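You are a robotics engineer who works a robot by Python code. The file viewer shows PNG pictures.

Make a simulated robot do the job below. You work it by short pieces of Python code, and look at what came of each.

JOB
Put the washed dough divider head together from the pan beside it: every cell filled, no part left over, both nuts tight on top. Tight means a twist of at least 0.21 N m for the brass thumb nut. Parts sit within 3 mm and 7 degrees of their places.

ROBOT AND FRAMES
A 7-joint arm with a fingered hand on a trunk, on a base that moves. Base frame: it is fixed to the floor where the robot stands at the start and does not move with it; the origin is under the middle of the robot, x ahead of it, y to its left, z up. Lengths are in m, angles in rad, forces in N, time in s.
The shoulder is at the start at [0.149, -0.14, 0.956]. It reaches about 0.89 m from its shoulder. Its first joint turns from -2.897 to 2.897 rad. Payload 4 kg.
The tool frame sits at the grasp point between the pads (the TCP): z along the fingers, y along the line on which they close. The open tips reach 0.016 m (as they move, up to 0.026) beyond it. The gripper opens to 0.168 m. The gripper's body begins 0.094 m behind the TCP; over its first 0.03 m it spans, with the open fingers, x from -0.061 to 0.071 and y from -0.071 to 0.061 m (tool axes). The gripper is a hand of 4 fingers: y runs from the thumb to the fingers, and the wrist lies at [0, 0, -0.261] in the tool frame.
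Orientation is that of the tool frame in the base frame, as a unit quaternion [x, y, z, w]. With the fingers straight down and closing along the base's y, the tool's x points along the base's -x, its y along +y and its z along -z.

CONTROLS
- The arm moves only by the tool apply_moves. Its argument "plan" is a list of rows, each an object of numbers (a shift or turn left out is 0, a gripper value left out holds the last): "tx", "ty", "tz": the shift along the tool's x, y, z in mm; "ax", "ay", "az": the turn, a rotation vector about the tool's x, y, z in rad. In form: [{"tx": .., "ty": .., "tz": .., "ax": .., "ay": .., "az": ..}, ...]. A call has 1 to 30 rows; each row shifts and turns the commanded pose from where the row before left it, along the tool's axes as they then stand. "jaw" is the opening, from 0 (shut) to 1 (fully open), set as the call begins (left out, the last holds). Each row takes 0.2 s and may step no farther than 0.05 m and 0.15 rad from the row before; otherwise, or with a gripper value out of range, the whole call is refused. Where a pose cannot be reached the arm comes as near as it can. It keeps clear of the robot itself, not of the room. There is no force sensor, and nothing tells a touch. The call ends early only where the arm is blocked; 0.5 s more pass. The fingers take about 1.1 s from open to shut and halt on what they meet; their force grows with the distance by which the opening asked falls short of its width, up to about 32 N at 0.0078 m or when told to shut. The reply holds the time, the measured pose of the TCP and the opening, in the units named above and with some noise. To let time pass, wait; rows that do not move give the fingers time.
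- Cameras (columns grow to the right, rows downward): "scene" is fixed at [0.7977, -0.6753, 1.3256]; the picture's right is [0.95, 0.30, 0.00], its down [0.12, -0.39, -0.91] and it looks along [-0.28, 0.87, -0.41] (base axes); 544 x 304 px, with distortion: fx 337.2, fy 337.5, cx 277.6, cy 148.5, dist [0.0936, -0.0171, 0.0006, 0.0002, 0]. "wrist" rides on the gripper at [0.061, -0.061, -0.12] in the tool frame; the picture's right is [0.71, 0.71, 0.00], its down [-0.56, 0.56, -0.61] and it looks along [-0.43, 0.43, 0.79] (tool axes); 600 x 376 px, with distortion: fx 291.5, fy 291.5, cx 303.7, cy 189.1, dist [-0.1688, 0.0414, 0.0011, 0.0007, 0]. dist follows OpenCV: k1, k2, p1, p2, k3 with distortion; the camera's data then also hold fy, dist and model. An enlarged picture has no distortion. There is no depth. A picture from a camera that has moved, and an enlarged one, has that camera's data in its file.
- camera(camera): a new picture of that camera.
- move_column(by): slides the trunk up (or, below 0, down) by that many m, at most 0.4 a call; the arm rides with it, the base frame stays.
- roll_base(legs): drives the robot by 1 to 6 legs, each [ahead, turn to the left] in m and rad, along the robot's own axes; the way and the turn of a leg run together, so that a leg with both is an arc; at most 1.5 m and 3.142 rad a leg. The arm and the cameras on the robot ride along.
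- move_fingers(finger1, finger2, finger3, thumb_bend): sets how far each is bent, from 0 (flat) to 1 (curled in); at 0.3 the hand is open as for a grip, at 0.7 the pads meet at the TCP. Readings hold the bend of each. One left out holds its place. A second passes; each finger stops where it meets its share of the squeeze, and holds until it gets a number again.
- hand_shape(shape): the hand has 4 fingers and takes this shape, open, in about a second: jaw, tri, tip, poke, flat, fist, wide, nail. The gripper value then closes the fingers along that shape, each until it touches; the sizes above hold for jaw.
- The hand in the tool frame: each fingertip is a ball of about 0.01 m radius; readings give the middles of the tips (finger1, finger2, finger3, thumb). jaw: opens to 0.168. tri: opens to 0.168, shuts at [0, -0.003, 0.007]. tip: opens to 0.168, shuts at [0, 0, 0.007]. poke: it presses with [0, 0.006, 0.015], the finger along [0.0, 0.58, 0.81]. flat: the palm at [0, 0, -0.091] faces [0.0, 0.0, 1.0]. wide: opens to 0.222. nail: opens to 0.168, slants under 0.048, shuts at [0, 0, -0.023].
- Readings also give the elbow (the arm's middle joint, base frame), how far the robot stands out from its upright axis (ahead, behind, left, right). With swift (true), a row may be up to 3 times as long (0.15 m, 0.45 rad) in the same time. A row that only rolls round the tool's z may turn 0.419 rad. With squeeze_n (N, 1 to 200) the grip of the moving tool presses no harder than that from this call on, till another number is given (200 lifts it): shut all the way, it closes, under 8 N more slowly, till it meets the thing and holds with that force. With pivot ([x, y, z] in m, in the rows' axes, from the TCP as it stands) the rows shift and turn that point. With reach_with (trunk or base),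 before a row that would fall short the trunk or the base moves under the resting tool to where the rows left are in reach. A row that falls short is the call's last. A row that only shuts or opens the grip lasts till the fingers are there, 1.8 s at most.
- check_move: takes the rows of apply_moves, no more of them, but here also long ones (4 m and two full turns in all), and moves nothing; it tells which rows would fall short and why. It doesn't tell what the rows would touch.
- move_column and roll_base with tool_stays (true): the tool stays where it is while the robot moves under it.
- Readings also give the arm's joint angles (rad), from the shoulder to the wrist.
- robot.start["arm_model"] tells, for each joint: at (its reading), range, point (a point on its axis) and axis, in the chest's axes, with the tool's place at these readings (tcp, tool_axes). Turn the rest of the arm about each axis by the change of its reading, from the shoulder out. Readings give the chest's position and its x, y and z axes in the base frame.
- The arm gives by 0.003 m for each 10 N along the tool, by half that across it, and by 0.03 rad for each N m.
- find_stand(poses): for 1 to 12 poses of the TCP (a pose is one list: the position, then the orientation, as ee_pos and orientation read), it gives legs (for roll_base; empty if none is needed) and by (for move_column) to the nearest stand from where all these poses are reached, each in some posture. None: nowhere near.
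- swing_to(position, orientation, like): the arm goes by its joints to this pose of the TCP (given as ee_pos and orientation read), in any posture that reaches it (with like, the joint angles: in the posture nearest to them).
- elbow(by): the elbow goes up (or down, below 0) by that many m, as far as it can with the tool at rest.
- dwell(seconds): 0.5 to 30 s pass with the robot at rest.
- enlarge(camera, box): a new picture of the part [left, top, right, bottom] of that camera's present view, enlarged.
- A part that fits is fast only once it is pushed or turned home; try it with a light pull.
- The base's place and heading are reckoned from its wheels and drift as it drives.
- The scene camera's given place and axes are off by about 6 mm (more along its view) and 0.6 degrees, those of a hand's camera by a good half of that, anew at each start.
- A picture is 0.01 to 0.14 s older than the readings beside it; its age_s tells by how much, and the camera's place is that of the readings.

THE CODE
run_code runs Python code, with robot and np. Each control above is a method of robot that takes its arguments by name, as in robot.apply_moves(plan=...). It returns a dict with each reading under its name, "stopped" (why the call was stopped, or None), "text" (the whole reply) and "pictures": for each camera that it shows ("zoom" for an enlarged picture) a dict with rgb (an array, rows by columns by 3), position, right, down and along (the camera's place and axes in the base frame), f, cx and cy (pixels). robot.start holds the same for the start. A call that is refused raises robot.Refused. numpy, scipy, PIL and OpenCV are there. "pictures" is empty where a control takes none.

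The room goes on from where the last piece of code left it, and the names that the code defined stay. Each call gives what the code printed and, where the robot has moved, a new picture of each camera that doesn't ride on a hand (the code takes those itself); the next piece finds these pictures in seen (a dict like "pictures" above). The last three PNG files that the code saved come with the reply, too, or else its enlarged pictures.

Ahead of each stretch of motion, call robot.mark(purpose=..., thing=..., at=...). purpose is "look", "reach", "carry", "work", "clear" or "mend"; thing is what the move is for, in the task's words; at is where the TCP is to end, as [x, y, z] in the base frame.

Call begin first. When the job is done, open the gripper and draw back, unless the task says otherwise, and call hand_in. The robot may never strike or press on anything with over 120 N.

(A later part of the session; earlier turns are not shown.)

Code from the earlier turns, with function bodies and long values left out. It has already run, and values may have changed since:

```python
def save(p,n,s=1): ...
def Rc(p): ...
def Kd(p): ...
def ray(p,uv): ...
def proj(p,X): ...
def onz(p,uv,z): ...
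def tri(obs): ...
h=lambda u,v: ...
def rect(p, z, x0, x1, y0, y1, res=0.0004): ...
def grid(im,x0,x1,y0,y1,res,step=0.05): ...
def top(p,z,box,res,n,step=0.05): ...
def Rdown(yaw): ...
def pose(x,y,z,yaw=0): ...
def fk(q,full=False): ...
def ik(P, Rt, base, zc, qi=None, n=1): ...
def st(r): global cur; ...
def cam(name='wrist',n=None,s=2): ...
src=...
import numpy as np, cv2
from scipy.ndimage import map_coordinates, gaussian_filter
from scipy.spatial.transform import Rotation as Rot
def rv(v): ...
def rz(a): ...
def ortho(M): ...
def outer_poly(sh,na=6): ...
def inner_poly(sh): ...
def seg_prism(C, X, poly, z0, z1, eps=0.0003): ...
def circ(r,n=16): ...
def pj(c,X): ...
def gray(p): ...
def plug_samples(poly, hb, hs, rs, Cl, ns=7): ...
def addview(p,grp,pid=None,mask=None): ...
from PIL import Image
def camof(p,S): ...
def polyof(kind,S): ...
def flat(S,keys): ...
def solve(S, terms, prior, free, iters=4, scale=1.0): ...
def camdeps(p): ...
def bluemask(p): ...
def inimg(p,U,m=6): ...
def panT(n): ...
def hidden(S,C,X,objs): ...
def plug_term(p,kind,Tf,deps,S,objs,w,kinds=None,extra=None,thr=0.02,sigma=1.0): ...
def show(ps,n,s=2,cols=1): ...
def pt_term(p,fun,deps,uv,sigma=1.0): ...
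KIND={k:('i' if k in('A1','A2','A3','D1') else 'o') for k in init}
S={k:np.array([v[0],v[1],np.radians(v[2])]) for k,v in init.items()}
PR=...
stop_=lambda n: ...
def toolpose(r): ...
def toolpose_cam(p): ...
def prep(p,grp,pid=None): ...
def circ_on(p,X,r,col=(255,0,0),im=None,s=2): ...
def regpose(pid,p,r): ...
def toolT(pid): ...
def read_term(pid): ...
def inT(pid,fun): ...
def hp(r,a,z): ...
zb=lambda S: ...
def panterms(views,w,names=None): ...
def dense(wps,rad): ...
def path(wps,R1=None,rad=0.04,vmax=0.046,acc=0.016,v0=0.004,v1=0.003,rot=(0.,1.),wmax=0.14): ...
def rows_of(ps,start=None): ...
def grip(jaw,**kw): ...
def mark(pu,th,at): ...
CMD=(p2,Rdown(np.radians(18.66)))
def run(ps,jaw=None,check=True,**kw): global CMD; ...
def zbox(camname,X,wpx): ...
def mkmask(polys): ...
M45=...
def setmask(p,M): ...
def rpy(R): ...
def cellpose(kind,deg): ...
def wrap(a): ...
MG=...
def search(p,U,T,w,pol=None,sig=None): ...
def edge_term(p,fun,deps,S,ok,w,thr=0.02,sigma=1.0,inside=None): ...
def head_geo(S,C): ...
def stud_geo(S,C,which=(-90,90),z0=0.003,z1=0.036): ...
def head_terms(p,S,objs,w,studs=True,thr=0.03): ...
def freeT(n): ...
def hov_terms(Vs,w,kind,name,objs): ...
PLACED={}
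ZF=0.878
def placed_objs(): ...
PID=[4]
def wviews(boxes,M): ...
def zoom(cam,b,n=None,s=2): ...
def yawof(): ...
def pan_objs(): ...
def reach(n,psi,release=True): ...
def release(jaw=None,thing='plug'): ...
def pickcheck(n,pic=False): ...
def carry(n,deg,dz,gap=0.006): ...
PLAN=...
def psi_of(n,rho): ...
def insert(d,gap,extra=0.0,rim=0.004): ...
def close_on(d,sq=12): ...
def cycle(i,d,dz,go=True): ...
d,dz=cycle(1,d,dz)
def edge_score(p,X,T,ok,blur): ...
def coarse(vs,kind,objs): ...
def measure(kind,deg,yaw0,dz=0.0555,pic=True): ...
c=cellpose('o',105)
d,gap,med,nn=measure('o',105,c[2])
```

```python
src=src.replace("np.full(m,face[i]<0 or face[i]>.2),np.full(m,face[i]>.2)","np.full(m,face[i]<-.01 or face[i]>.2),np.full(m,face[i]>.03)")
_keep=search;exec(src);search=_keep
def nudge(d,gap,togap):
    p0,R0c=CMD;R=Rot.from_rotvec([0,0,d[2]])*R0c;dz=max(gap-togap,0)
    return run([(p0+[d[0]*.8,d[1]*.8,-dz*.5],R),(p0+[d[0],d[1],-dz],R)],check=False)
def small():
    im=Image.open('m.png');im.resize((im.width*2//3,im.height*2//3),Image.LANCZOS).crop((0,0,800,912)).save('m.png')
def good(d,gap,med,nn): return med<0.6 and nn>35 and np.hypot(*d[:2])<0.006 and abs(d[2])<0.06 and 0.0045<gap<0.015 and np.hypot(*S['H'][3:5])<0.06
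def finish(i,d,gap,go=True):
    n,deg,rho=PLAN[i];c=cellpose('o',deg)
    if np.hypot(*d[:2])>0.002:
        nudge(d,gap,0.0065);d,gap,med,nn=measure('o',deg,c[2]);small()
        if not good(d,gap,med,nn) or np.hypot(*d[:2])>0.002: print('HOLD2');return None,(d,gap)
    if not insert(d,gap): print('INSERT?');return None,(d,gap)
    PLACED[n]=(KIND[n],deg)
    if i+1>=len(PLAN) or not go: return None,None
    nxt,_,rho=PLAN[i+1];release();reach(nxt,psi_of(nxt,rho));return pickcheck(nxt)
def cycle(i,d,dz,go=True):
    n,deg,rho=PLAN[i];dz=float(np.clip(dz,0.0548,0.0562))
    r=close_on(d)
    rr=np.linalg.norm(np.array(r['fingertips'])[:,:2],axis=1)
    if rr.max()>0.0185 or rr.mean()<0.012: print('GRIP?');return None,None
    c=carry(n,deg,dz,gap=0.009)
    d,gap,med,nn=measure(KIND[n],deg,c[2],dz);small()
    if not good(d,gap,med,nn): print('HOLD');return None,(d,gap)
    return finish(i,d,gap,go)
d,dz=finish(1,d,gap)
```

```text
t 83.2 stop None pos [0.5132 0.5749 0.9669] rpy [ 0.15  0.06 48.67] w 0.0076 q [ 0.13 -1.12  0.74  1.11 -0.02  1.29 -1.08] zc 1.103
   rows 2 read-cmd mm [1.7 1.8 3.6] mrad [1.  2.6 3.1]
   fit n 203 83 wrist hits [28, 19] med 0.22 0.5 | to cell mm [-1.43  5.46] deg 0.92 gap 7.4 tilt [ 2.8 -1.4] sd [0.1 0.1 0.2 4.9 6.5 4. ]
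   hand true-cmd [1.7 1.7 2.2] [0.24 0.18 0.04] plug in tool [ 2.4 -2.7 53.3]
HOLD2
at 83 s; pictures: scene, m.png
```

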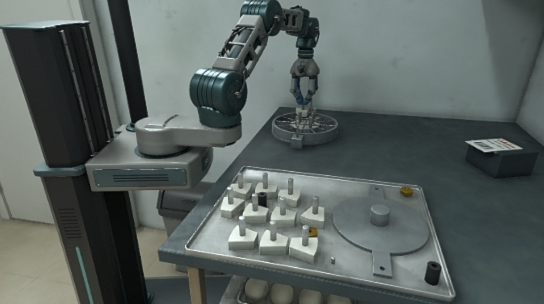

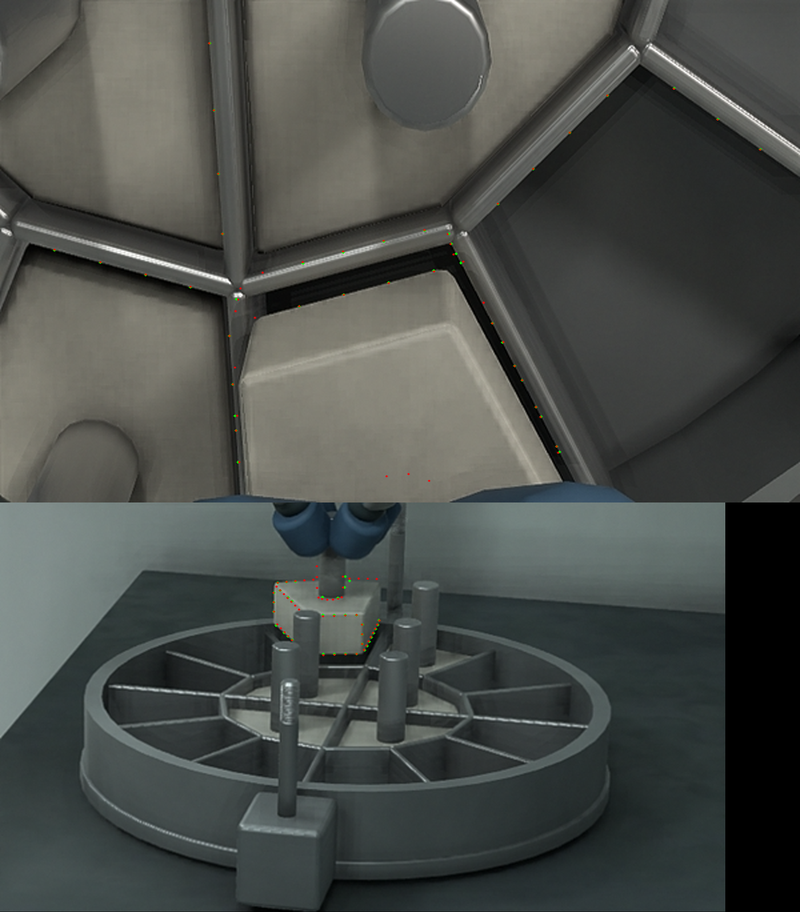

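```python
def cream(p):
    if 'cr' not in p:
        a=cv2.GaussianBlur(p['rgb'].astype(np.float32),(0,0),1.0);v=(a[...,0]-a[...,2])
        p['cr']=np.clip((v-4)/8,0,1)*np.clip((a.mean(2)-70)/30,0,1) if p['grp']=='wrist' else np.clip((v+4)/8,0,1)
    return p['cr']
def sil_score(p,P3,band):
    U=pj(camof(p,S),P3).astype(np.float32);Hh=cv2.convexHull(U)[:,0];E=np.roll(Hh,-1,0)-Hh;L=np.linalg.norm(E,axis=1)
    cs=np.r_[0,np.cumsum(L)];s=np.arange(0,cs[-1],4.);i=np.searchsorted(cs,s,'right')-1
    Q=Hh[i]+E[i]*((s-cs[i])/L[i])[:,None];N=np.c_[E[i,1],-E[i,0]]/L[i,None];N*=np.sign(((Q-Hh.mean(0))*N).sum(1))[:,None]
    ok=inimg(p,Q,8);C=cream(p);f=lambda A:map_coordinates(C,[A[:,1],A[:,0]],order=1,mode='nearest')
    v=(f(Q-band*N)+f(Q-2.5*band*N))/2-f(Q+band*N)
    return v[ok].mean() if ok.any() else 0
def coarse(vs,kind,objs):
    R,t=freeT('H')(S);P=polyof(kind,S);P3=np.r_[np.c_[P,np.zeros(len(P))],np.c_[P,np.full(len(P),S['dim'][0])]]@R.T+t
    best=(-9,None)
    for dx in np.arange(-5,5.1,.6):
        for dy in np.arange(-5,5.1,.6):
            for dz in (-1,0,1):
                d=np.array([dx,dy,dz])/1000;s=sum(wt*sil_score(v,P3+d,bl) for v,bl,wt in vs)-0.01*abs(dz)
                if s>best[0]: best=(s,d)
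    print('   coarse',round(float(best[0]),2),(best[1]*1000).round(1));return best[1]
import inspect
def measure(kind,deg,yaw0,dz=0.0555,pic=True):
    V,pid=wviews(([225,30,385,130],[90,0,330,150],[310,0,550,150]),MG)
    F=prep(zoom('scene',[262,98,352,149]),'scene');key='pose%d'%pid
    pr={**PR,key:(np.zeros(6),[.001]*3+[.003]*3)}
    R,p=toolT(pid)(S);S['H']=np.r_[p+R@[0,0,dz],0,0,yaw0]
    objs=placed_objs()+[(kind,freeT('H'))]
    for w in (9,5):
        t=[]
        for v in V[1:]: v['dbg']=[];t+=head_terms(v,S,objs,w)
        solve(S,t+[read_term(pid)],pr,[key],iters=2,scale=w/3)
    R,p=toolT(pid)(S);S['H']=np.r_[p+R@[0,0,dz],0,0,yaw0]
    S['H'][:3]+=coarse([(V[0],3.5,1),(F,1.5,.6)],kind,objs);pr['H']=(S['H'].copy(),[.003,.003,.003,.02,.02,.05])
    for w in (6,4,3,2.5):
        t=[];tp=[];cnt=[0,0]
        for v in V+[F]:
            v['dbg']=[]
            if v is not F: t+=head_terms(v,S,objs,min(w,4))
            q=plug_term(v,kind,freeT('H'),['H'],S,objs,w if v is V[0] else max(2.5,w*.6),kinds=[0,1,2,3,4,5])
            if q:
                tp.append(q)
                if v is V[0]: cnt=[len(a) for a in v['dbg'][-1]]
        r_,sd=solve(S,t+tp+[read_term(pid)],pr,[key,'H'],iters=2,scale=w/3)
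    rp=np.concatenate([f(S) for f,_ in tp]);c=cellpose(kind,deg);H=S['H'];R,p=toolT(pid)(S)
    Rh,th=freeT('H')(S);P=polyof(kind,S);ss=sil_score(V[0],np.r_[np.c_[P,np.zeros(len(P))],np.c_[P,np.full(len(P),S['dim'][0])]]@Rh.T+th,3.5)
    d=np.r_[c[:2]-H[:2],wrap(c[2]-H[5])];gap=H[2]-S['hz'][0]
    print('   fit n',len(r_),len(rp),'wrist hits',cnt,'sil',round(float(ss),2),'med',np.median(np.abs(r_)).round(2),np.median(np.abs(rp)).round(2),'| to cell mm',(d[:2]*1000).round(2),'deg',np.degrees(d[2]).round(2),'gap',round(gap*1000,1),'tilt',np.degrees(H[3:5]).round(1))
    print('   hand true-cmd',((p-CMD[0])*1000).round(1),(rpy(R)-rpy(CMD[1])).round(2),'plug in tool',(R.T@(H[:3]-p)*1000).round(1))
    if pic: show([V[0],F],'m',s=2)
    return d,gap,(np.median(np.abs(rp)) if ss>0.55 else 9),len(rp)
d,gap,med,nn=measure('o',105,c[2]);small()
```

```text
coarse 1.11 [-1.4  2.2 -1. ]
   fit n 220 89 wrist hits [23, 18] sil 0.96 med 0.18 0.27 | to cell mm [ 0.13 -0.19] deg 0.17 gap 4.7 tilt [ 0.3 -0.2]
   hand true-cmd [1.7 1.6 2.2] [0.28 0.15 0.04] plug in tool [-0.8  2.2 56. ]
at 83 s; pictures: m.png
```

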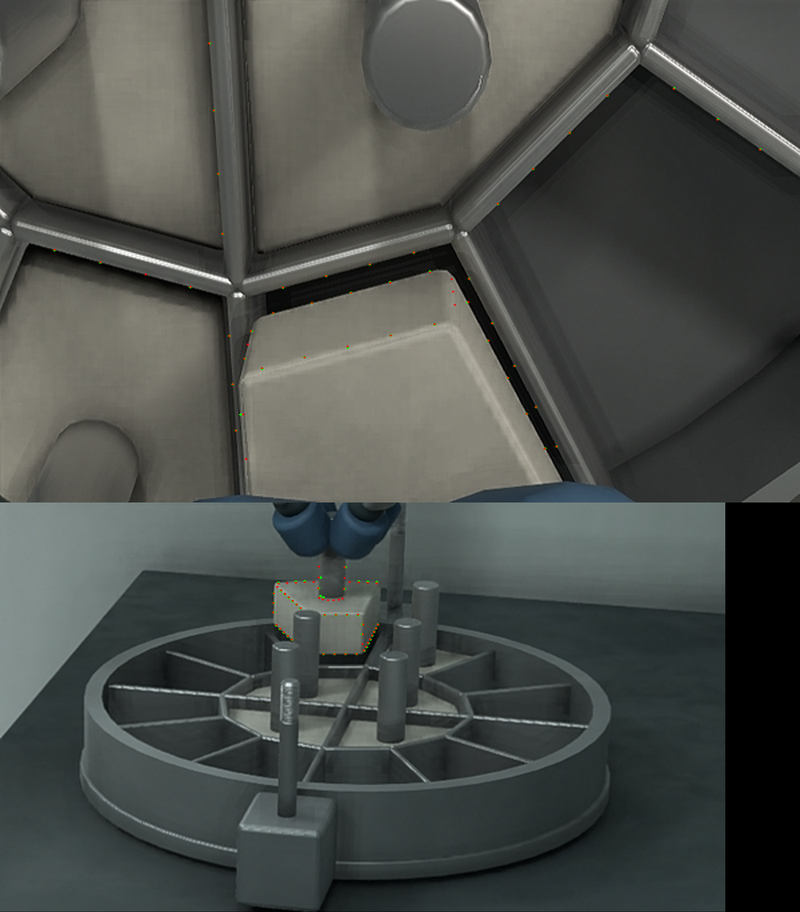

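```python
def good(d,gap,med,nn): return med<0.6 and nn>35 and np.hypot(*d[:2])<0.006 and abs(d[2])<0.06 and 0.004<gap<0.015 and np.hypot(*S['H'][3:5])<0.06
def nudge(d,gap,togap):
    p0,R0c=CMD;R=Rot.from_rotvec([0,0,d[2]])*R0c;dz=max(gap-togap-0.001,0)
    return run([(p0+[d[0]*.8,d[1]*.8,-dz*.5],R),(p0+[d[0],d[1],-dz],R)],check=False)
d,dz=finish(1,d,gap)
```

```text
t 85.0 stop None pos [0.5118 0.5747 0.9322] rpy [2.600e-01 1.000e-02 4.867e+01] w 0.0076 q [ 0.14 -1.14  0.78  1.14 -0.01  1.21 -1.08] zc 1.103
   rows 6 read-cmd mm [0.2 1.8 0.4] mrad [2.8 3.5 0.1]
   slip check: shift px 0 0 score 1.0
t 86.1 stop None pos [0.5118 0.5746 0.9326] rpy [ 0.3   0.12 48.41] w 0.0413 q [ 0.14 -1.14  0.78  1.14 -0.01  1.21 -1.08] zc 1.103
   tips [[28.2, -0.3, 5.5], [0.2, 30.2, 7.7], [-29.1, 0.6, 6.0], [-0.2, -29.9, 5.8]]
t 90.4 stop None pos [0.5462 0.0213 0.9276] rpy [-5.000e-02  1.000e-01 -5.528e+01] w 0.0413 q [ 1.3  -1.36 -0.09  2.45  0.    0.78 -0.22] zc 1.103
   rows 19 read-cmd mm [0.1 2.3 1.6] mrad [ 0.9  1.8 -3.9]
   pick n 213 med 0.41 stem-tips mm [-1.1 -0.6] true-cmd [1.2 2.4 1.1] [ 0.04  0.13 -0.12] plug moved [-0.2 -0.1  0.2]
at 90 s; pictures: scene, ins.png
```

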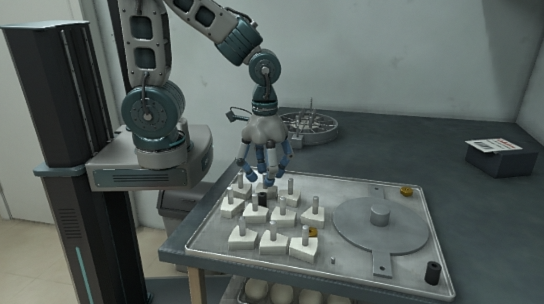

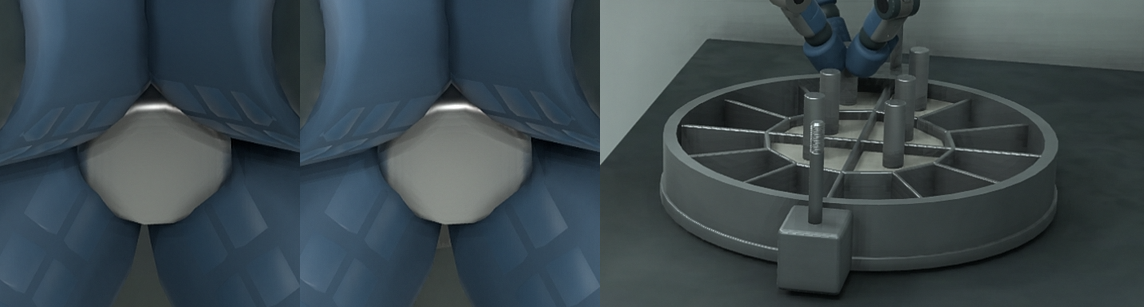

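```python
d,dz=cycle(2,d,dz)
```

```text
t 92.4 stop None pos [0.5458 0.0211 0.9278] rpy [-5.000e-02  1.000e-01 -5.518e+01] w 0.0086 q [ 1.3  -1.36 -0.09  2.45  0.    0.78 -0.22] zc 1.103
   tips [[13.3, 0.6, 7.4], [0.4, 13.6, 7.1], [-13.3, -0.1, 5.8], [0.5, -14.3, 7.2]]
t 96.5 stop None pos [0.5666 0.4079 0.9709] rpy [ 0.15  0.06 43.07] w 0.0092 q [ 0.56 -1.36  0.44  1.58 -0.01  1.12 -1.18] zc 1.103
   rows 18 read-cmd mm [ 0.6 -0.3  2.4] mrad [ 1.1  2.6 -0.6]
   coarse 1.11 [ 1.  -0.8 -1. ]
   fit n 241 120 wrist hits [33, 24] sil 0.96 med 0.31 0.33 | to cell mm [-2.4   0.82] deg 0.8 gap 10.4 tilt [-0.2 -0.4]
   hand true-cmd [2.1 0.5 2.8] [0.24 0.13 0.06] plug in tool [-0.4 -1.6 56.1]
t 97.5 stop None pos [0.5633 0.4103 0.9669] rpy [ 0.3   0.13 43.69] w 0.0089 q [ 0.56 -1.37  0.44  1.59 -0.01  1.11 -1.18] zc 1.103
   rows 2 read-cmd mm [-0.3  1.3  1.2] mrad [ 2.2  5.2 -3.9]
   coarse 1.1 [ 1.  -0.8  0. ]
   fit n 247 119 wrist hits [33, 29] sil 0.94 med 0.27 0.28 | to cell mm [ 0.99 -0.89] deg 0.11 gap 6.8 tilt [-0.3 -0.1]
   hand true-cmd [1.4 1.4 2.2] [ 0.32  0.13 -0.03] plug in tool [-0.1 -1.5 56.3]
t 99.4 stop None pos [0.5658 0.4089 0.9347] rpy [ 0.3   0.13 43.69] w 0.0087 q [ 0.56 -1.38  0.5   1.63 -0.01  1.01 -1.19] zc 1.103
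   rows 7 read-cmd mm [1.2 0.8 2.6] mrad [ 2.2  5.2 -5.8]
   slip check: shift px -1 0 score 1.0
t 100.6 stop None pos [0.5658 0.409  0.9349] rpy [ 0.3   0.13 43.69] w 0.0395 q [ 0.56 -1.38  0.5   1.63 -0.01  1.01 -1.19] zc 1.103
   tips [[28.5, 0.0, 7.5], [0.2, 29.8, 7.2], [-29.1, 0.4, 7.1], [-0.2, -29.8, 6.7]]
t 104.2 stop None pos [ 0.6205 -0.0755  0.9278] rpy [  0.14  -0.09 -25.88] w 0.0397 q [ 1.43 -1.12  0.17  2.14 -0.    0.83 -1.1 ] zc 1.102
   rows 16 read-cmd mm [0.5 1.  1.8] mrad [ 1.5 -2.4  2.4]
   pick n 199 med 0.4 stem-tips mm [-0.5  0.3] true-cmd [0.9 1.7 0.7] [ 0.28 -0.02  0.25] plug moved [  0.1   0.1 -11.9]
at 104 s; pictures: scene, m.png, ins.png
```

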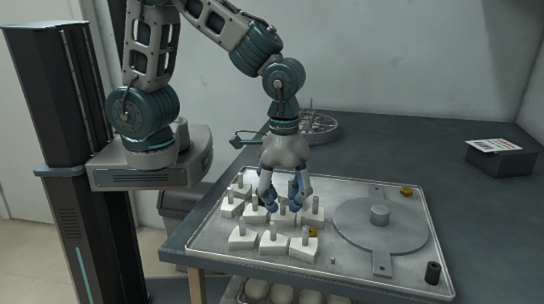

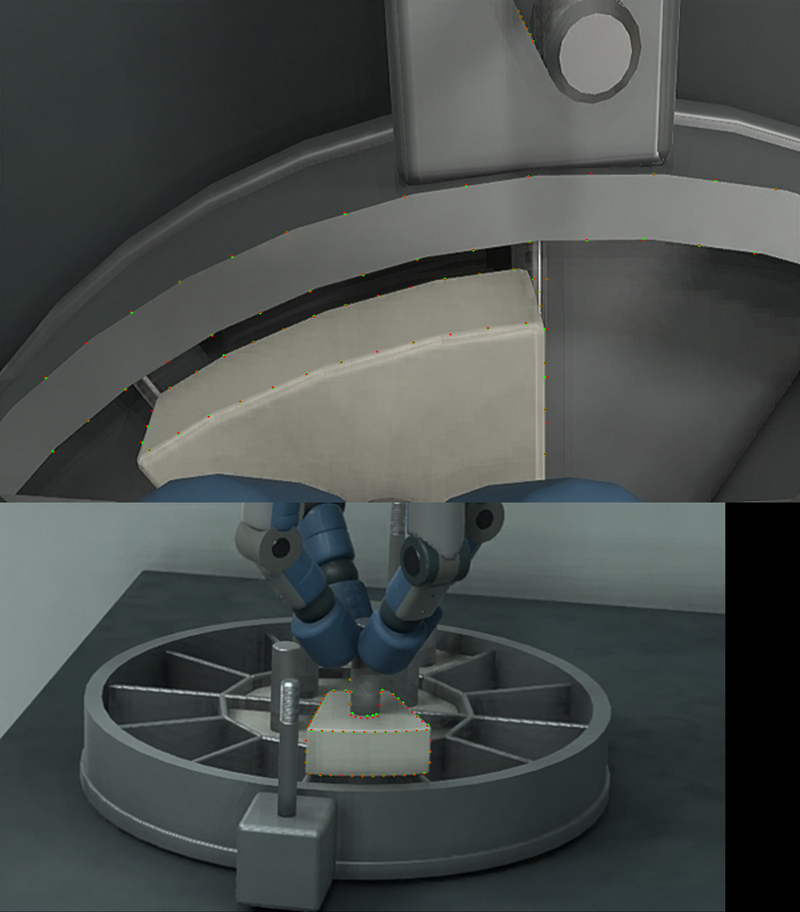

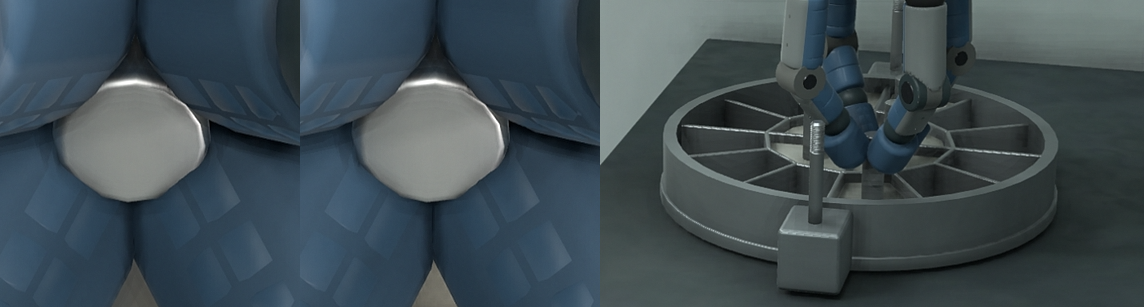

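```python
KEPT={}
_wv=wviews
def wviews(boxes,M):
    V,pid=_wv(boxes,M);KEPT[pid]=V;return V,pid
_measure=measure
MEANH=np.array([0.0012,0.0011,0.0015]);OFFH=np.array([0.0012,0.0009,0.0005])
def measure(kind,deg,yaw0,dz=0.0555,pic=True):
    d,gap,med,nn=_measure(kind,deg,yaw0,dz,pic)
    R,p=toolT(PID[0])(S);d=d.copy();d[:2]+=0.45*((p-CMD[0])-MEANH)[:2]
    return d,gap,med,nn
d,dz=cycle(3,d,dz)
```

```text
t 106.0 stop None pos [ 0.6204 -0.0753  0.9277] rpy [  0.14  -0.09 -25.88] w 0.0077 q [ 1.43 -1.12  0.17  2.14 -0.    0.83 -1.1 ] zc 1.102
   tips [[13.8, -0.6, 5.5], [0.2, 14.1, 7.2], [-13.1, -0.4, 6.0], [0.0, -13.5, 6.6]]
t 109.9 stop None pos [0.5205 0.4065 0.9679] rpy [ 0.21 -0.09 48.05] w 0.0074 q [ 0.56 -1.47  0.37  1.7  -0.    1.07 -1.17] zc 1.103
   rows 17 read-cmd mm [0.6 1.2 0.3] mrad [ 3.7  1.6 -0.9]
   coarse 1.01 [-0.8  0.4 -1. ]
   fit n 223 111 wrist hits [33, 26] sil 0.93 med 0.25 0.31 | to cell mm [ 0.24 -0.6 ] deg 1.52 gap 7.7 tilt [ 0.2 -0.5]
   hand true-cmd [0.7 1.4 0.3] [ 0.15 -0.05 -0.14] plug in tool [-0.2 -0.2 55.4]
t 111.8 stop None pos [0.5217 0.4045 0.9326] rpy [ 0.    0.   49.65] w 0.0075 q [ 0.56 -1.48  0.43  1.74 -0.    0.97 -1.19] zc 1.103
   rows 7 read-cmd mm [ 1.8 -0.3 -0.4] mrad [0.  0.  0.3]
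   slip check: shift px 0 0 score 1.0
t 113.0 stop None pos [0.5217 0.4046 0.9327] rpy [ 0.1  -0.05 49.65] w 0.0401 q [ 0.56 -1.48  0.43  1.74 -0.    0.97 -1.19] zc 1.103
   tips [[28.8, -0.1, 6.5], [-0.3, 28.7, 7.1], [-30.6, -0.2, 6.1], [0.1, -29.9, 7.4]]
t 116.7 stop None pos [0.613  0.0115 0.9241] rpy [ -0.04   0.11 -35.89] w 0.0401 q [ 1.3  -1.25  0.13  2.21  0.    0.81 -0.67] zc 1.103
   rows 16 read-cmd mm [-0.9  0.5 -1.9] mrad [ 0.6  1.9 -1.3]
   pick n 141 med 0.52 stem-tips mm [0.2 1.2] true-cmd [-0.2  0.8 -1.6] [0.05 0.08 0.08] plug moved [-0.3  0.1 -6.6]
at 117 s; pictures: scene, m.png, ins.png
```

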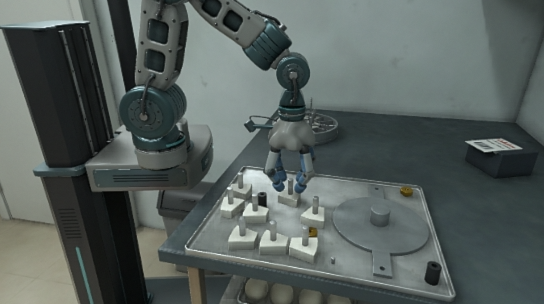

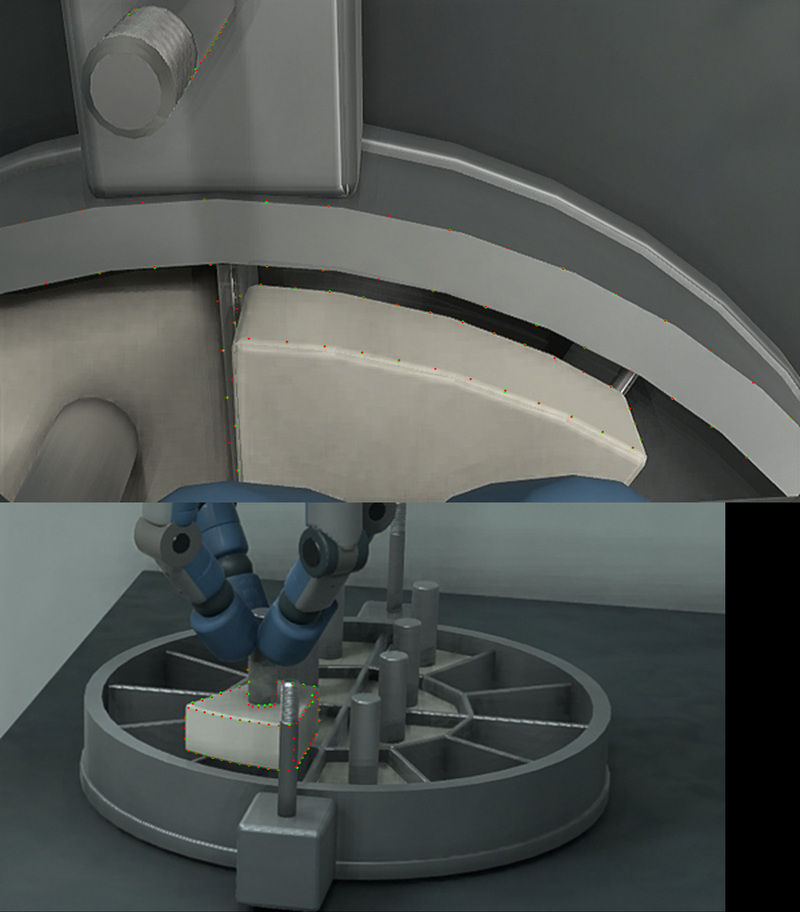

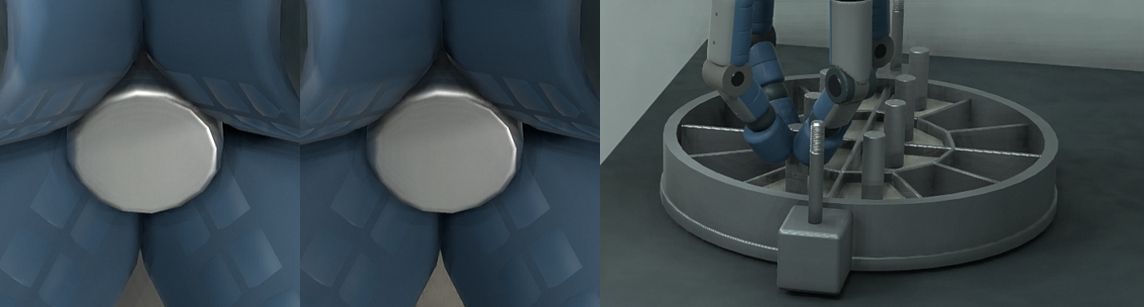

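```python
def cycle(i,d,dz,go=True):
    n,deg,rho=PLAN[i];dz=float(np.clip((dz+cur['ee_pos'][2]-S['z0'][0])/2,0.052,0.057))
    r=close_on(d)
    rr=np.linalg.norm(np.array(r['fingertips'])[:,:2],axis=1)
    if rr.max()>0.0185 or rr.mean()<0.012: print('GRIP?');return None,None
    c=carry(n,deg,dz,gap=0.009)
    d,gap,med,nn=measure(KIND[n],deg,c[2],dz);small();DZ[0]=dz
    if not good(d,gap,med,nn): print('HOLD');return None,(d,gap)
    return finish(i,d,gap,go)
DZ=[0.055]
def finish(i,d,gap,go=True):
    n,deg,rho=PLAN[i];c=cellpose('o',deg)
    if np.hypot(*d[:2])>0.0022:
        nudge(d,gap,0.0065);d,gap,med,nn=measure('o',deg,c[2],DZ[0]);small()
        if not good(d,gap,med,nn) or np.hypot(*d[:2])>0.0022: print('HOLD2');return None,(d,gap)
    if not insert(d,gap): print('INSERT?');return None,(d,gap)
    PLACED[n]=(KIND[n],deg)
    if i+1>=len(PLAN) or not go: return None,None
    nxt,_,rho=PLAN[i+1];release();reach(nxt,psi_of(nxt,rho));return pickcheck(nxt)
d,dz=cycle(4,d,dz)
```

```text
t 118.5 stop None pos [0.613  0.0114 0.9243] rpy [ -0.04   0.11 -35.89] w 0.0099 q [ 1.3  -1.25  0.13  2.21  0.    0.81 -0.67] zc 1.103
   tips [[15.1, 0.0, 7.5], [-0.1, 15.1, 6.5], [-13.6, -0.7, 6.8], [-0.3, -14.2, 6.1]]
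t 122.6 stop None pos [0.5976 0.5595 0.968 ] rpy [0.   0.   7.91] w 0.0104 q [ 0.12 -0.94  0.81  0.99 -0.    1.35 -0.56] zc 1.103
   rows 18 read-cmd mm [0.5 1.9 2.8] mrad [ 0.   0.  -3.4]
   coarse 1.14 [0.4 0.4 0. ]
   fit n 231 91 wrist hits [22, 17] sil 0.97 med 0.2 0.33 | to cell mm [ 0.2 -1.1] deg -1.58 gap 10.5 tilt [ 0.  -0.7]
   hand true-cmd [0.8 1.6 2.2] [ 0.06  0.09 -0.27] plug in tool [-0.4  0.3 52.1]
t 124.6 stop None pos [0.598  0.5589 0.9317] rpy [0.   0.   6.31] w 0.0093 q [ 0.14 -0.97  0.85  1.04 -0.    1.25 -0.53] zc 1.103
   rows 7 read-cmd mm [0.9 2.2 3.9] mrad [ 0.   0.  -3.9]
   slip check: shift px 0 0 score 1.0
INSERT?
at 125 s; pictures: scene, m.png, ins.png
```

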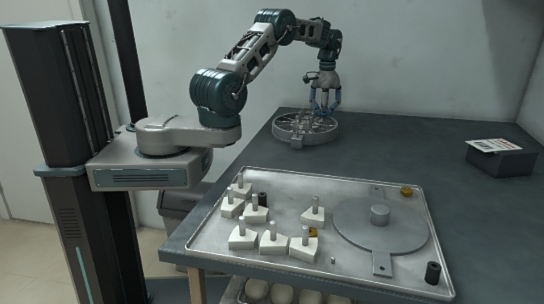

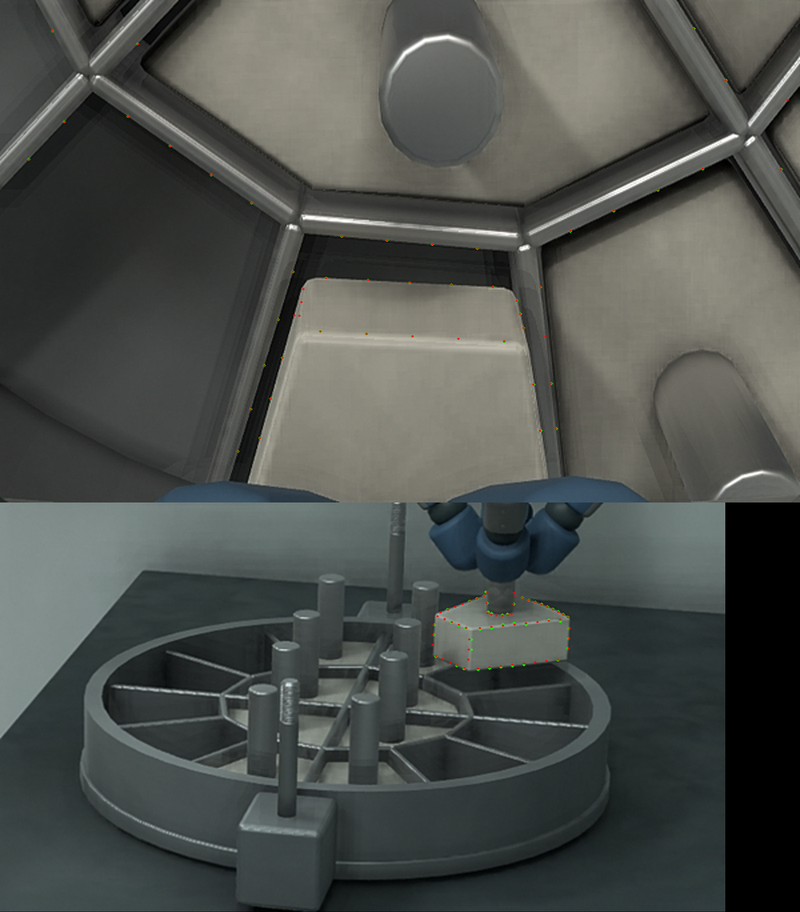

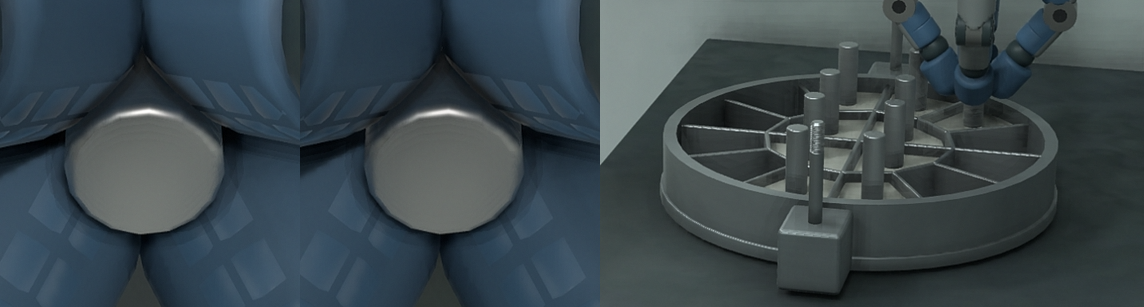

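```python
_insert=insert
def insert(d,gap,extra=0.0,rim=0.004):
    p0,R0c=CMD;H=S['H'];Rt_,pt_=toolT(PID[0])(S);dzt=pt_[2]-H[2];depth=gap+S['hz'][0]-ZF+extra
    tl=H[3:5]*(0.85 if np.hypot(*H[3:5])>0.014 else 0)
    Rc_=Rot.from_rotvec([0,0,d[2]])*Rot.from_rotvec(np.r_[-tl,0])
    arm=np.array([0,0,0.055]);q=p0+[d[0],d[1],0]+Rc_.apply(arm)-arm;R=Rc_*R0c
    big=np.linalg.norm(q-p0)>0.0008 or abs(d[2])>0.02;g=gap-rim
    zs=([max(g-0.003,0)*0.7,max(g-0.001,0)] if big else [g*.6])+[g+0.003,gap+0.005,gap+0.014,gap+0.022,depth]
    a=zoom('wrist',[256,149,356,212])
    r=run([(q-[0,0,z],R) for z in zs])
    b=zoom('wrist',[256,149,356,212]);F=zoom('scene',[262,100,352,151])
    ga,gb=[cv2.GaussianBlur(x['rgb'].astype(np.float32).mean(2),(0,0),1.5) for x in (a,b)]
    T=ga[115:255,230:370];m=cv2.matchTemplate(gb,T,cv2.TM_CCOEFF_NORMED);_,sc,_,loc=cv2.minMaxLoc(m)
    left=r['ee_pos'][2]-dzt-ZF
    print('   slip check: shift px',loc[0]-230,loc[1]-115,'score',round(sc,2),'over floor mm',round(left*1000,1))
    out=np.zeros((307,300+300+544,3),np.uint8)
    out[:,:300]=a['rgb'][35:342,150:450];out[:,300:600]=b['rgb'][35:342,150:450];out[:,600:]=F['rgb'][:307,:544]
    Image.fromarray(out).save('ins.png')
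    return sc>0.8 and abs(loc[0]-230)<14 and abs(loc[1]-115)<12 and left<0.004
PLACED['B3']=('o',45)
nxt,_,rho=PLAN[5];release();reach(nxt,psi_of(nxt,rho));d,dz=pickcheck(nxt,True)
```

```text
t 125.7 stop None pos [0.5978 0.5587 0.9281] rpy [-0.11  0.01  6.31] w 0.0417 q [ 0.14 -0.97  0.85  1.04 -0.    1.25 -0.52] zc 1.103
   tips [[28.8, 0.1, 7.2], [-0.5, 28.8, 5.7], [-29.7, -0.1, 5.5], [0.2, -30.5, 5.9]]
t 130.0 stop None pos [0.4874 0.0016 0.9261] rpy [ -0.14   0.07 -36.  ] w 0.0415 q [ 1.46 -1.56 -0.22  2.58 -0.    0.78 -0.52] zc 1.103
   rows 18 read-cmd mm [ 0.6 -0.4  0.1] mrad [-1.3  2.5  1.9]
   pick n 99 med 0.32 stem-tips mm [-1.6  1.5] true-cmd [ 2.   0.1 -0.4] [-0.05  0.11  0.15] plug moved [ 0.1 -0.2  6.6]
at 130 s; pictures: scene, k.png
```

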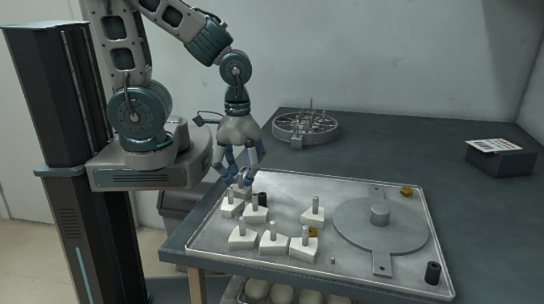

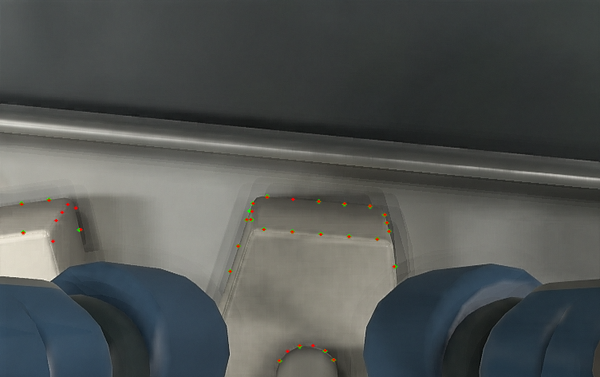

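```python
OFFP=np.array([0.0006,0.0014,0.0]);ZF=0.8786
d,dz=cycle(5,d,dz)
```

```text
t 131.7 stop None pos [0.4851 0.0031 0.9271] rpy [ -0.14   0.07 -36.  ] w 0.0106 q [ 1.46 -1.57 -0.22  2.58 -0.    0.78 -0.51] zc 1.103
   rows 6 read-cmd mm [-0.1 -0.4  1.1] mrad [-1.3  2.5  1.9]
   tips [[13.0, 0.1, 5.9], [-0.4, 15.1, 6.6], [-17.1, 0.4, 8.0], [0.0, -14.7, 6.9]]
t 135.9 stop None pos [0.6224 0.519  0.9679] rpy [  0.04  -0.23 -21.79] w 0.0106 q [ 0.34 -1.13  0.84  0.93  0.01  1.36 -0.09] zc 1.103
   rows 18 read-cmd mm [ 0.3 -0.3  1.1] mrad [-0.8 -3.9  1.8]
   coarse 1.16 [ 1.6 -0.8 -1. ]
   fit n 242 93 wrist hits [23, 20] sil 0.95 med 0.19 0.17 | to cell mm [-0.63  1.32] deg -0.63 gap 8.8 tilt [-0.2  0.1]
   hand true-cmd [0.9 0.2 0.5] [ 0.17 -0.15  0.05] plug in tool [-1.  -0.4 53.6]
t 137.6 stop None pos [0.6227 0.52   0.9335] rpy [  0.13  -0.09 -22.37] w 0.0106 q [ 0.36 -1.15  0.89  0.97  0.01  1.28 -0.07] zc 1.103
   rows 7 read-cmd mm [ 1.4 -0.2  1.8] mrad [ 1.6 -2.4  2.6]
   slip check: shift px 0 0 score 1.0 over floor mm 1.3
t 138.8 stop None pos [0.6227 0.5201 0.9335] rpy [  0.13  -0.09 -22.37] w 0.0418 q [ 0.36 -1.15  0.89  0.97  0.01  1.28 -0.07] zc 1.103
   tips [[29.5, 0.2, 5.2], [0.2, 29.3, 6.0], [-28.2, -0.6, 7.3], [0.7, -30.4, 5.5]]
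t 142.8 stop None pos [ 0.4923 -0.0706  0.9258] rpy [ -0.08   0.47 -48.41] w 0.042 q [ 1.76 -1.53 -0.08  2.44 -0.01  0.78 -0.62] zc 1.101
   rows 18 read-cmd mm [ 0.3 -0.3 -0.2] mrad [ 5.1  6.5 -2.5]
   pick n 48 med 0.38 stem-tips mm [-0.9 -0.3] true-cmd [ 0.7  1.2 -0.5] [-0.07  0.45 -0.14] plug moved [-0.9 -0.4 -0.3]
at 143 s; pictures: scene, m.png, ins.png
```

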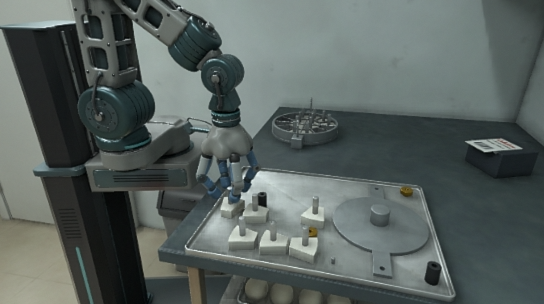

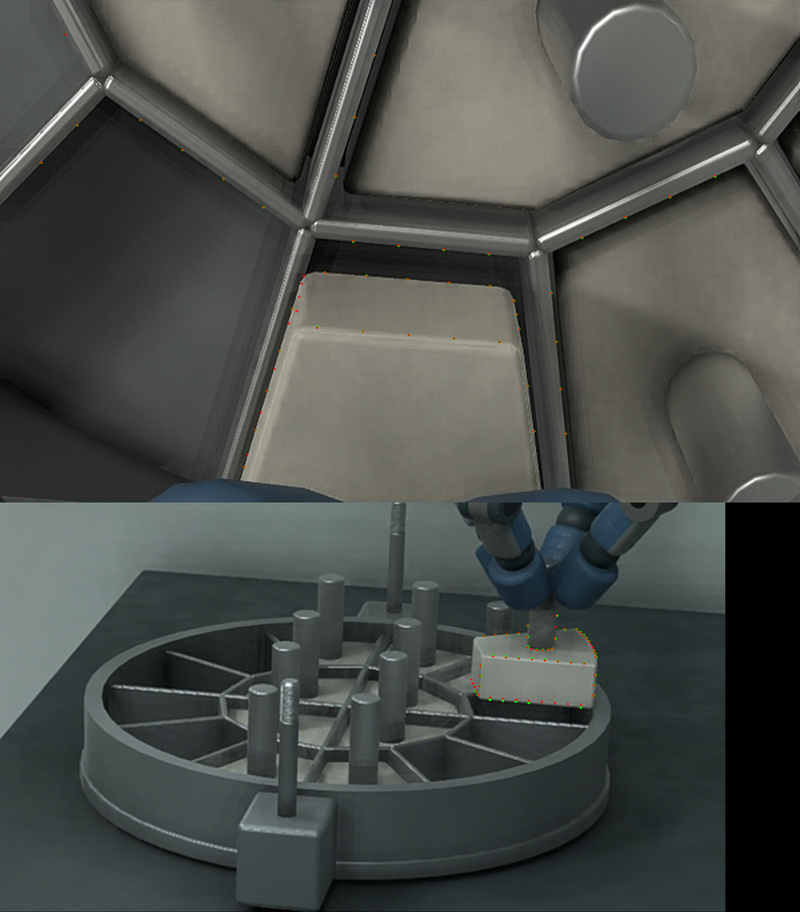

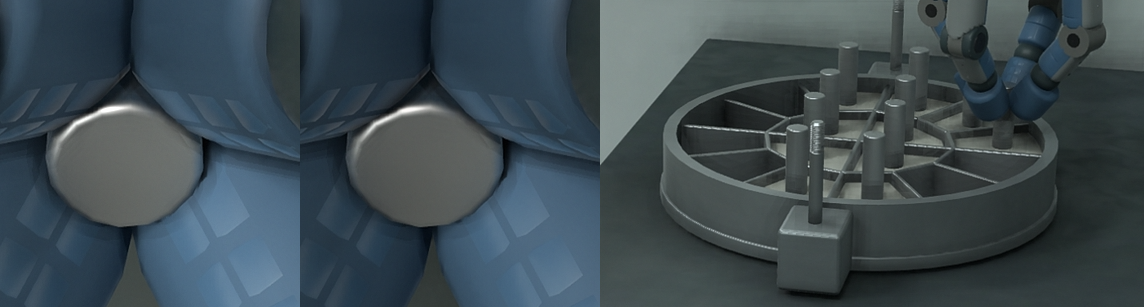

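```python
d,dz=cycle(6,d,dz)
```

```text
t 144.7 stop None pos [ 0.4924 -0.0704  0.9258] rpy [ -0.08   0.47 -48.41] w 0.0089 q [ 1.76 -1.54 -0.08  2.45 -0.01  0.78 -0.62] zc 1.101
   tips [[15.9, 0.1, 7.0], [-0.1, 12.6, 5.9], [-12.5, 0.2, 5.5], [0.1, -13.5, 7.9]]
t 149.4 stop None pos [0.4724 0.5514 0.9681] rpy [ 0.11  0.35 -1.95] w 0.0093 q [ 0.37 -1.45  0.77  1.02 -0.02  1.35 -0.1 ] zc 1.094
   rows 20 read-cmd mm [0.1 0.6 1.6] mrad [ 2.1  6.  -1. ]
   coarse 1.05 [-0.2  0.4  0. ]
   fit n 186 88 wrist hits [26, 23] sil 0.94 med 0.32 0.17 | to cell mm [ 0.38 -0.55] deg 1.55 gap 8.6 tilt [ 0.5 -0.9]
   hand true-cmd [0.7 0.8 1.5] [0.25 0.36 0.2 ] plug in tool [-0.4  0.4 54.6]
t 151.4 stop None pos [0.4749 0.5518 0.9333] rpy [-0.46  0.69 -0.58] w 0.0088 q [ 0.38 -1.46  0.82  1.05 -0.03  1.28 -0.12] zc 1.094
   rows 7 read-cmd mm [1.7 1.2 1.6] mrad [-0.  -1.4 -4. ]
   slip check: shift px 0 -2 score 1.0 over floor mm 0.1
t 152.5 stop None pos [0.4749 0.5519 0.9332] rpy [-0.46  0.69 -0.58] w 0.0409 q [ 0.38 -1.46  0.83  1.05 -0.03  1.28 -0.13] zc 1.094
   tips [[30.0, -0.2, 7.4], [0.2, 30.5, 5.9], [-28.3, 0.4, 5.9], [-0.2, -29.6, 6.9]]
t 156.8 stop None pos [ 0.6864 -0.0494  0.9268] rpy [  0.2    0.11 -54.92] w 0.0409 q [ 1.54 -1.31  0.44  1.74 -0.01  0.96 -0.52] zc 1.1
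   rows 19 read-cmd mm [-1.   1.   0.8] mrad [ 3.6 -1.8  0.1]
   pick n 95 med 0.34 stem-tips mm [0.5 0.3] true-cmd [-0.1  1.8  0.8] [0.21 0.22 0.05] plug moved [ -0.1   0.7 -17.7]
at 157 s; pictures: scene, m.png, ins.png
```

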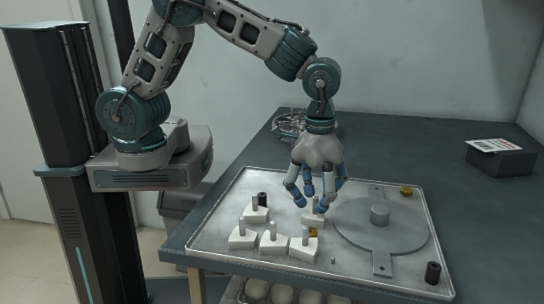

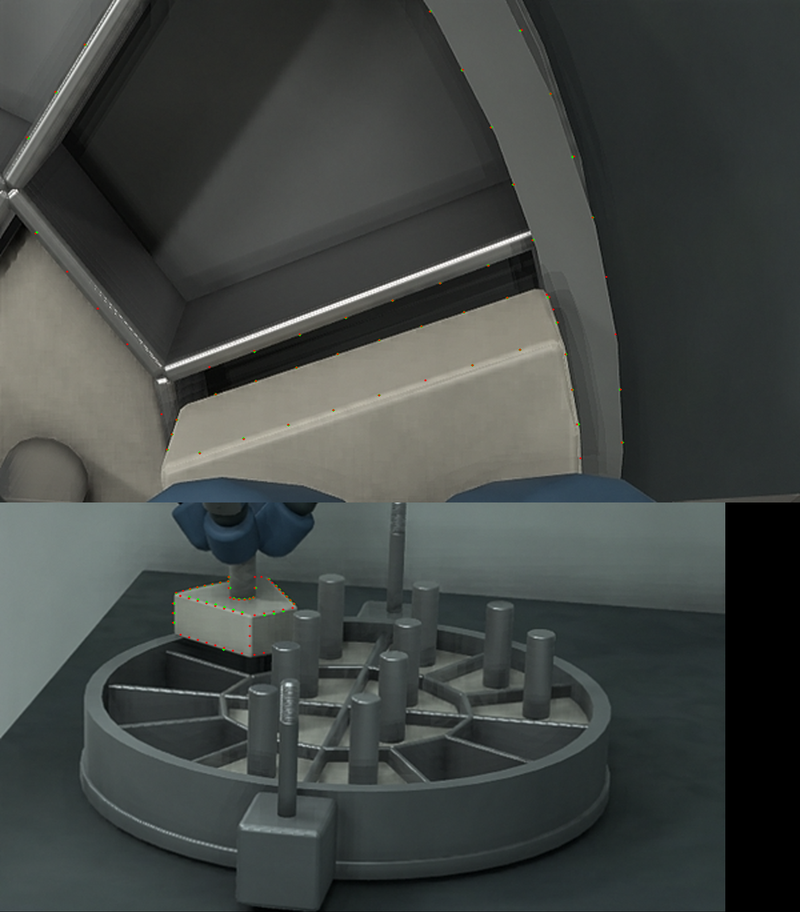

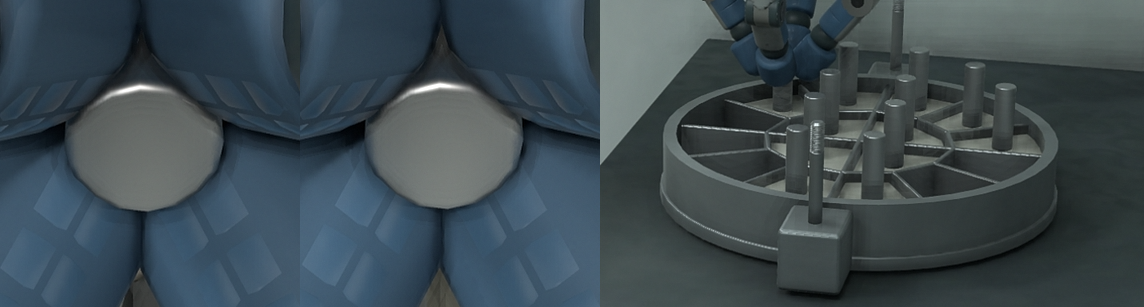

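```python
EXTRA={}
def keep(tag,boxes=()):
    pid=PID[0];p=setmask(prep(cam('wrist'),'wrist',pid),M45);EXTRA[tag]=[p]+[setmask(prep(zoom('wrist',b),'wrist',pid),M45) for b in boxes];return p
p=keep('C4',[[0,60,160,160],[440,60,600,160],[0,150,160,250],[440,150,600,250]])
d,dz=cycle(7,d,dz)
save(p,'keep.png',1)
```

```text
t 158.6 stop None pos [ 0.6864 -0.0496  0.9265] rpy [  0.2    0.11 -54.92] w 0.0068 q [ 1.54 -1.31  0.44  1.74 -0.01  0.96 -0.52] zc 1.1
   tips [[13.4, -0.4, 7.2], [-0.3, 16.0, 6.5], [-14.2, -0.2, 6.4], [-0.9, -11.2, 7.0]]
t 162.5 stop None pos [0.6065 0.4323 0.9674] rpy [ 0.23  0.   -1.83] w 0.0077 q [ 0.68 -1.45  0.68  1.2  -0.    1.26 -0.44] zc 1.1
   rows 17 read-cmd mm [ 2.6 -0.5 -0.3] mrad [ 4.  -0.1  1. ]
   coarse 1.15 [2.2 2.2 0. ]
   fit n 226 106 wrist hits [24, 20] sil 0.99 med 0.23 0.18 | to cell mm [-3.59 -0.88] deg 0.36 gap 9.0 tilt [ 0.5 -0.9]
   hand true-cmd [ 2.3 -0.4  0.7] [0.2  0.02 0.02] plug in tool [-2.4  2.  54.6]
t 163.3 stop None pos [0.6011 0.4309 0.9677] rpy [ 0.23  0.   -1.83] w 0.0077 q [ 0.69 -1.46  0.67  1.22 -0.    1.25 -0.44] zc 1.1
   rows 2 read-cmd mm [ 0.3 -0.3  1.5] mrad [ 4.  -0.1 -5.3]
   coarse 1.02 [2.2 2.2 0. ]
   fit n 223 105 wrist hits [24, 23] sil 0.87 med 0.21 0.2 | to cell mm [ 1.14 -0.87] deg 0.38 gap 7.6 tilt [ 0.6 -1. ]
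   hand true-cmd [0.7 1.1 0.7] [ 0.23 -0.   -0.34] plug in tool [-2.4  2.  54.5]
t 165.2 stop None pos [0.6037 0.4318 0.9332] rpy [-0.58  0.8  -1.26] w 0.0075 q [ 0.69 -1.45  0.73  1.24 -0.02  1.19 -0.44] zc 1.1
   rows 7 read-cmd mm [1.2 0.9 0.8] mrad [-1.3 -0.4 -1.9]
   slip check: shift px -1 -2 score 1.0 over floor mm 0.1
t 166.4 stop None pos [0.6035 0.4317 0.9337] rpy [-0.58  0.8  -1.26] w 0.0416 q [ 0.69 -1.45  0.73  1.24 -0.02  1.19 -0.44] zc 1.1
   tips [[28.6, -0.1, 6.4], [-0.7, 30.0, 6.0], [-30.2, 0.5, 5.8], [0.3, -30.1, 5.5]]
t 170.1 stop None pos [ 0.556  -0.0799  0.9268] rpy [ -0.15   0.06 -45.9 ] w 0.0409 q [ 1.79 -1.52  0.16  2.18  0.    0.81 -0.72] zc 1.106
   rows 16 read-cmd mm [-0.2  0.6  0.8] mrad [-1.1  2.6 -2.2]
   pick n 65 med 0.39 stem-tips mm [0.2 0.1] true-cmd [-0.2  1.   1.4] [-0.09  0.1  -0.11] plug moved [-0.6 -0.3 -1.7]
at 170 s; pictures: scene, m.png, ins.png, keep.png
```

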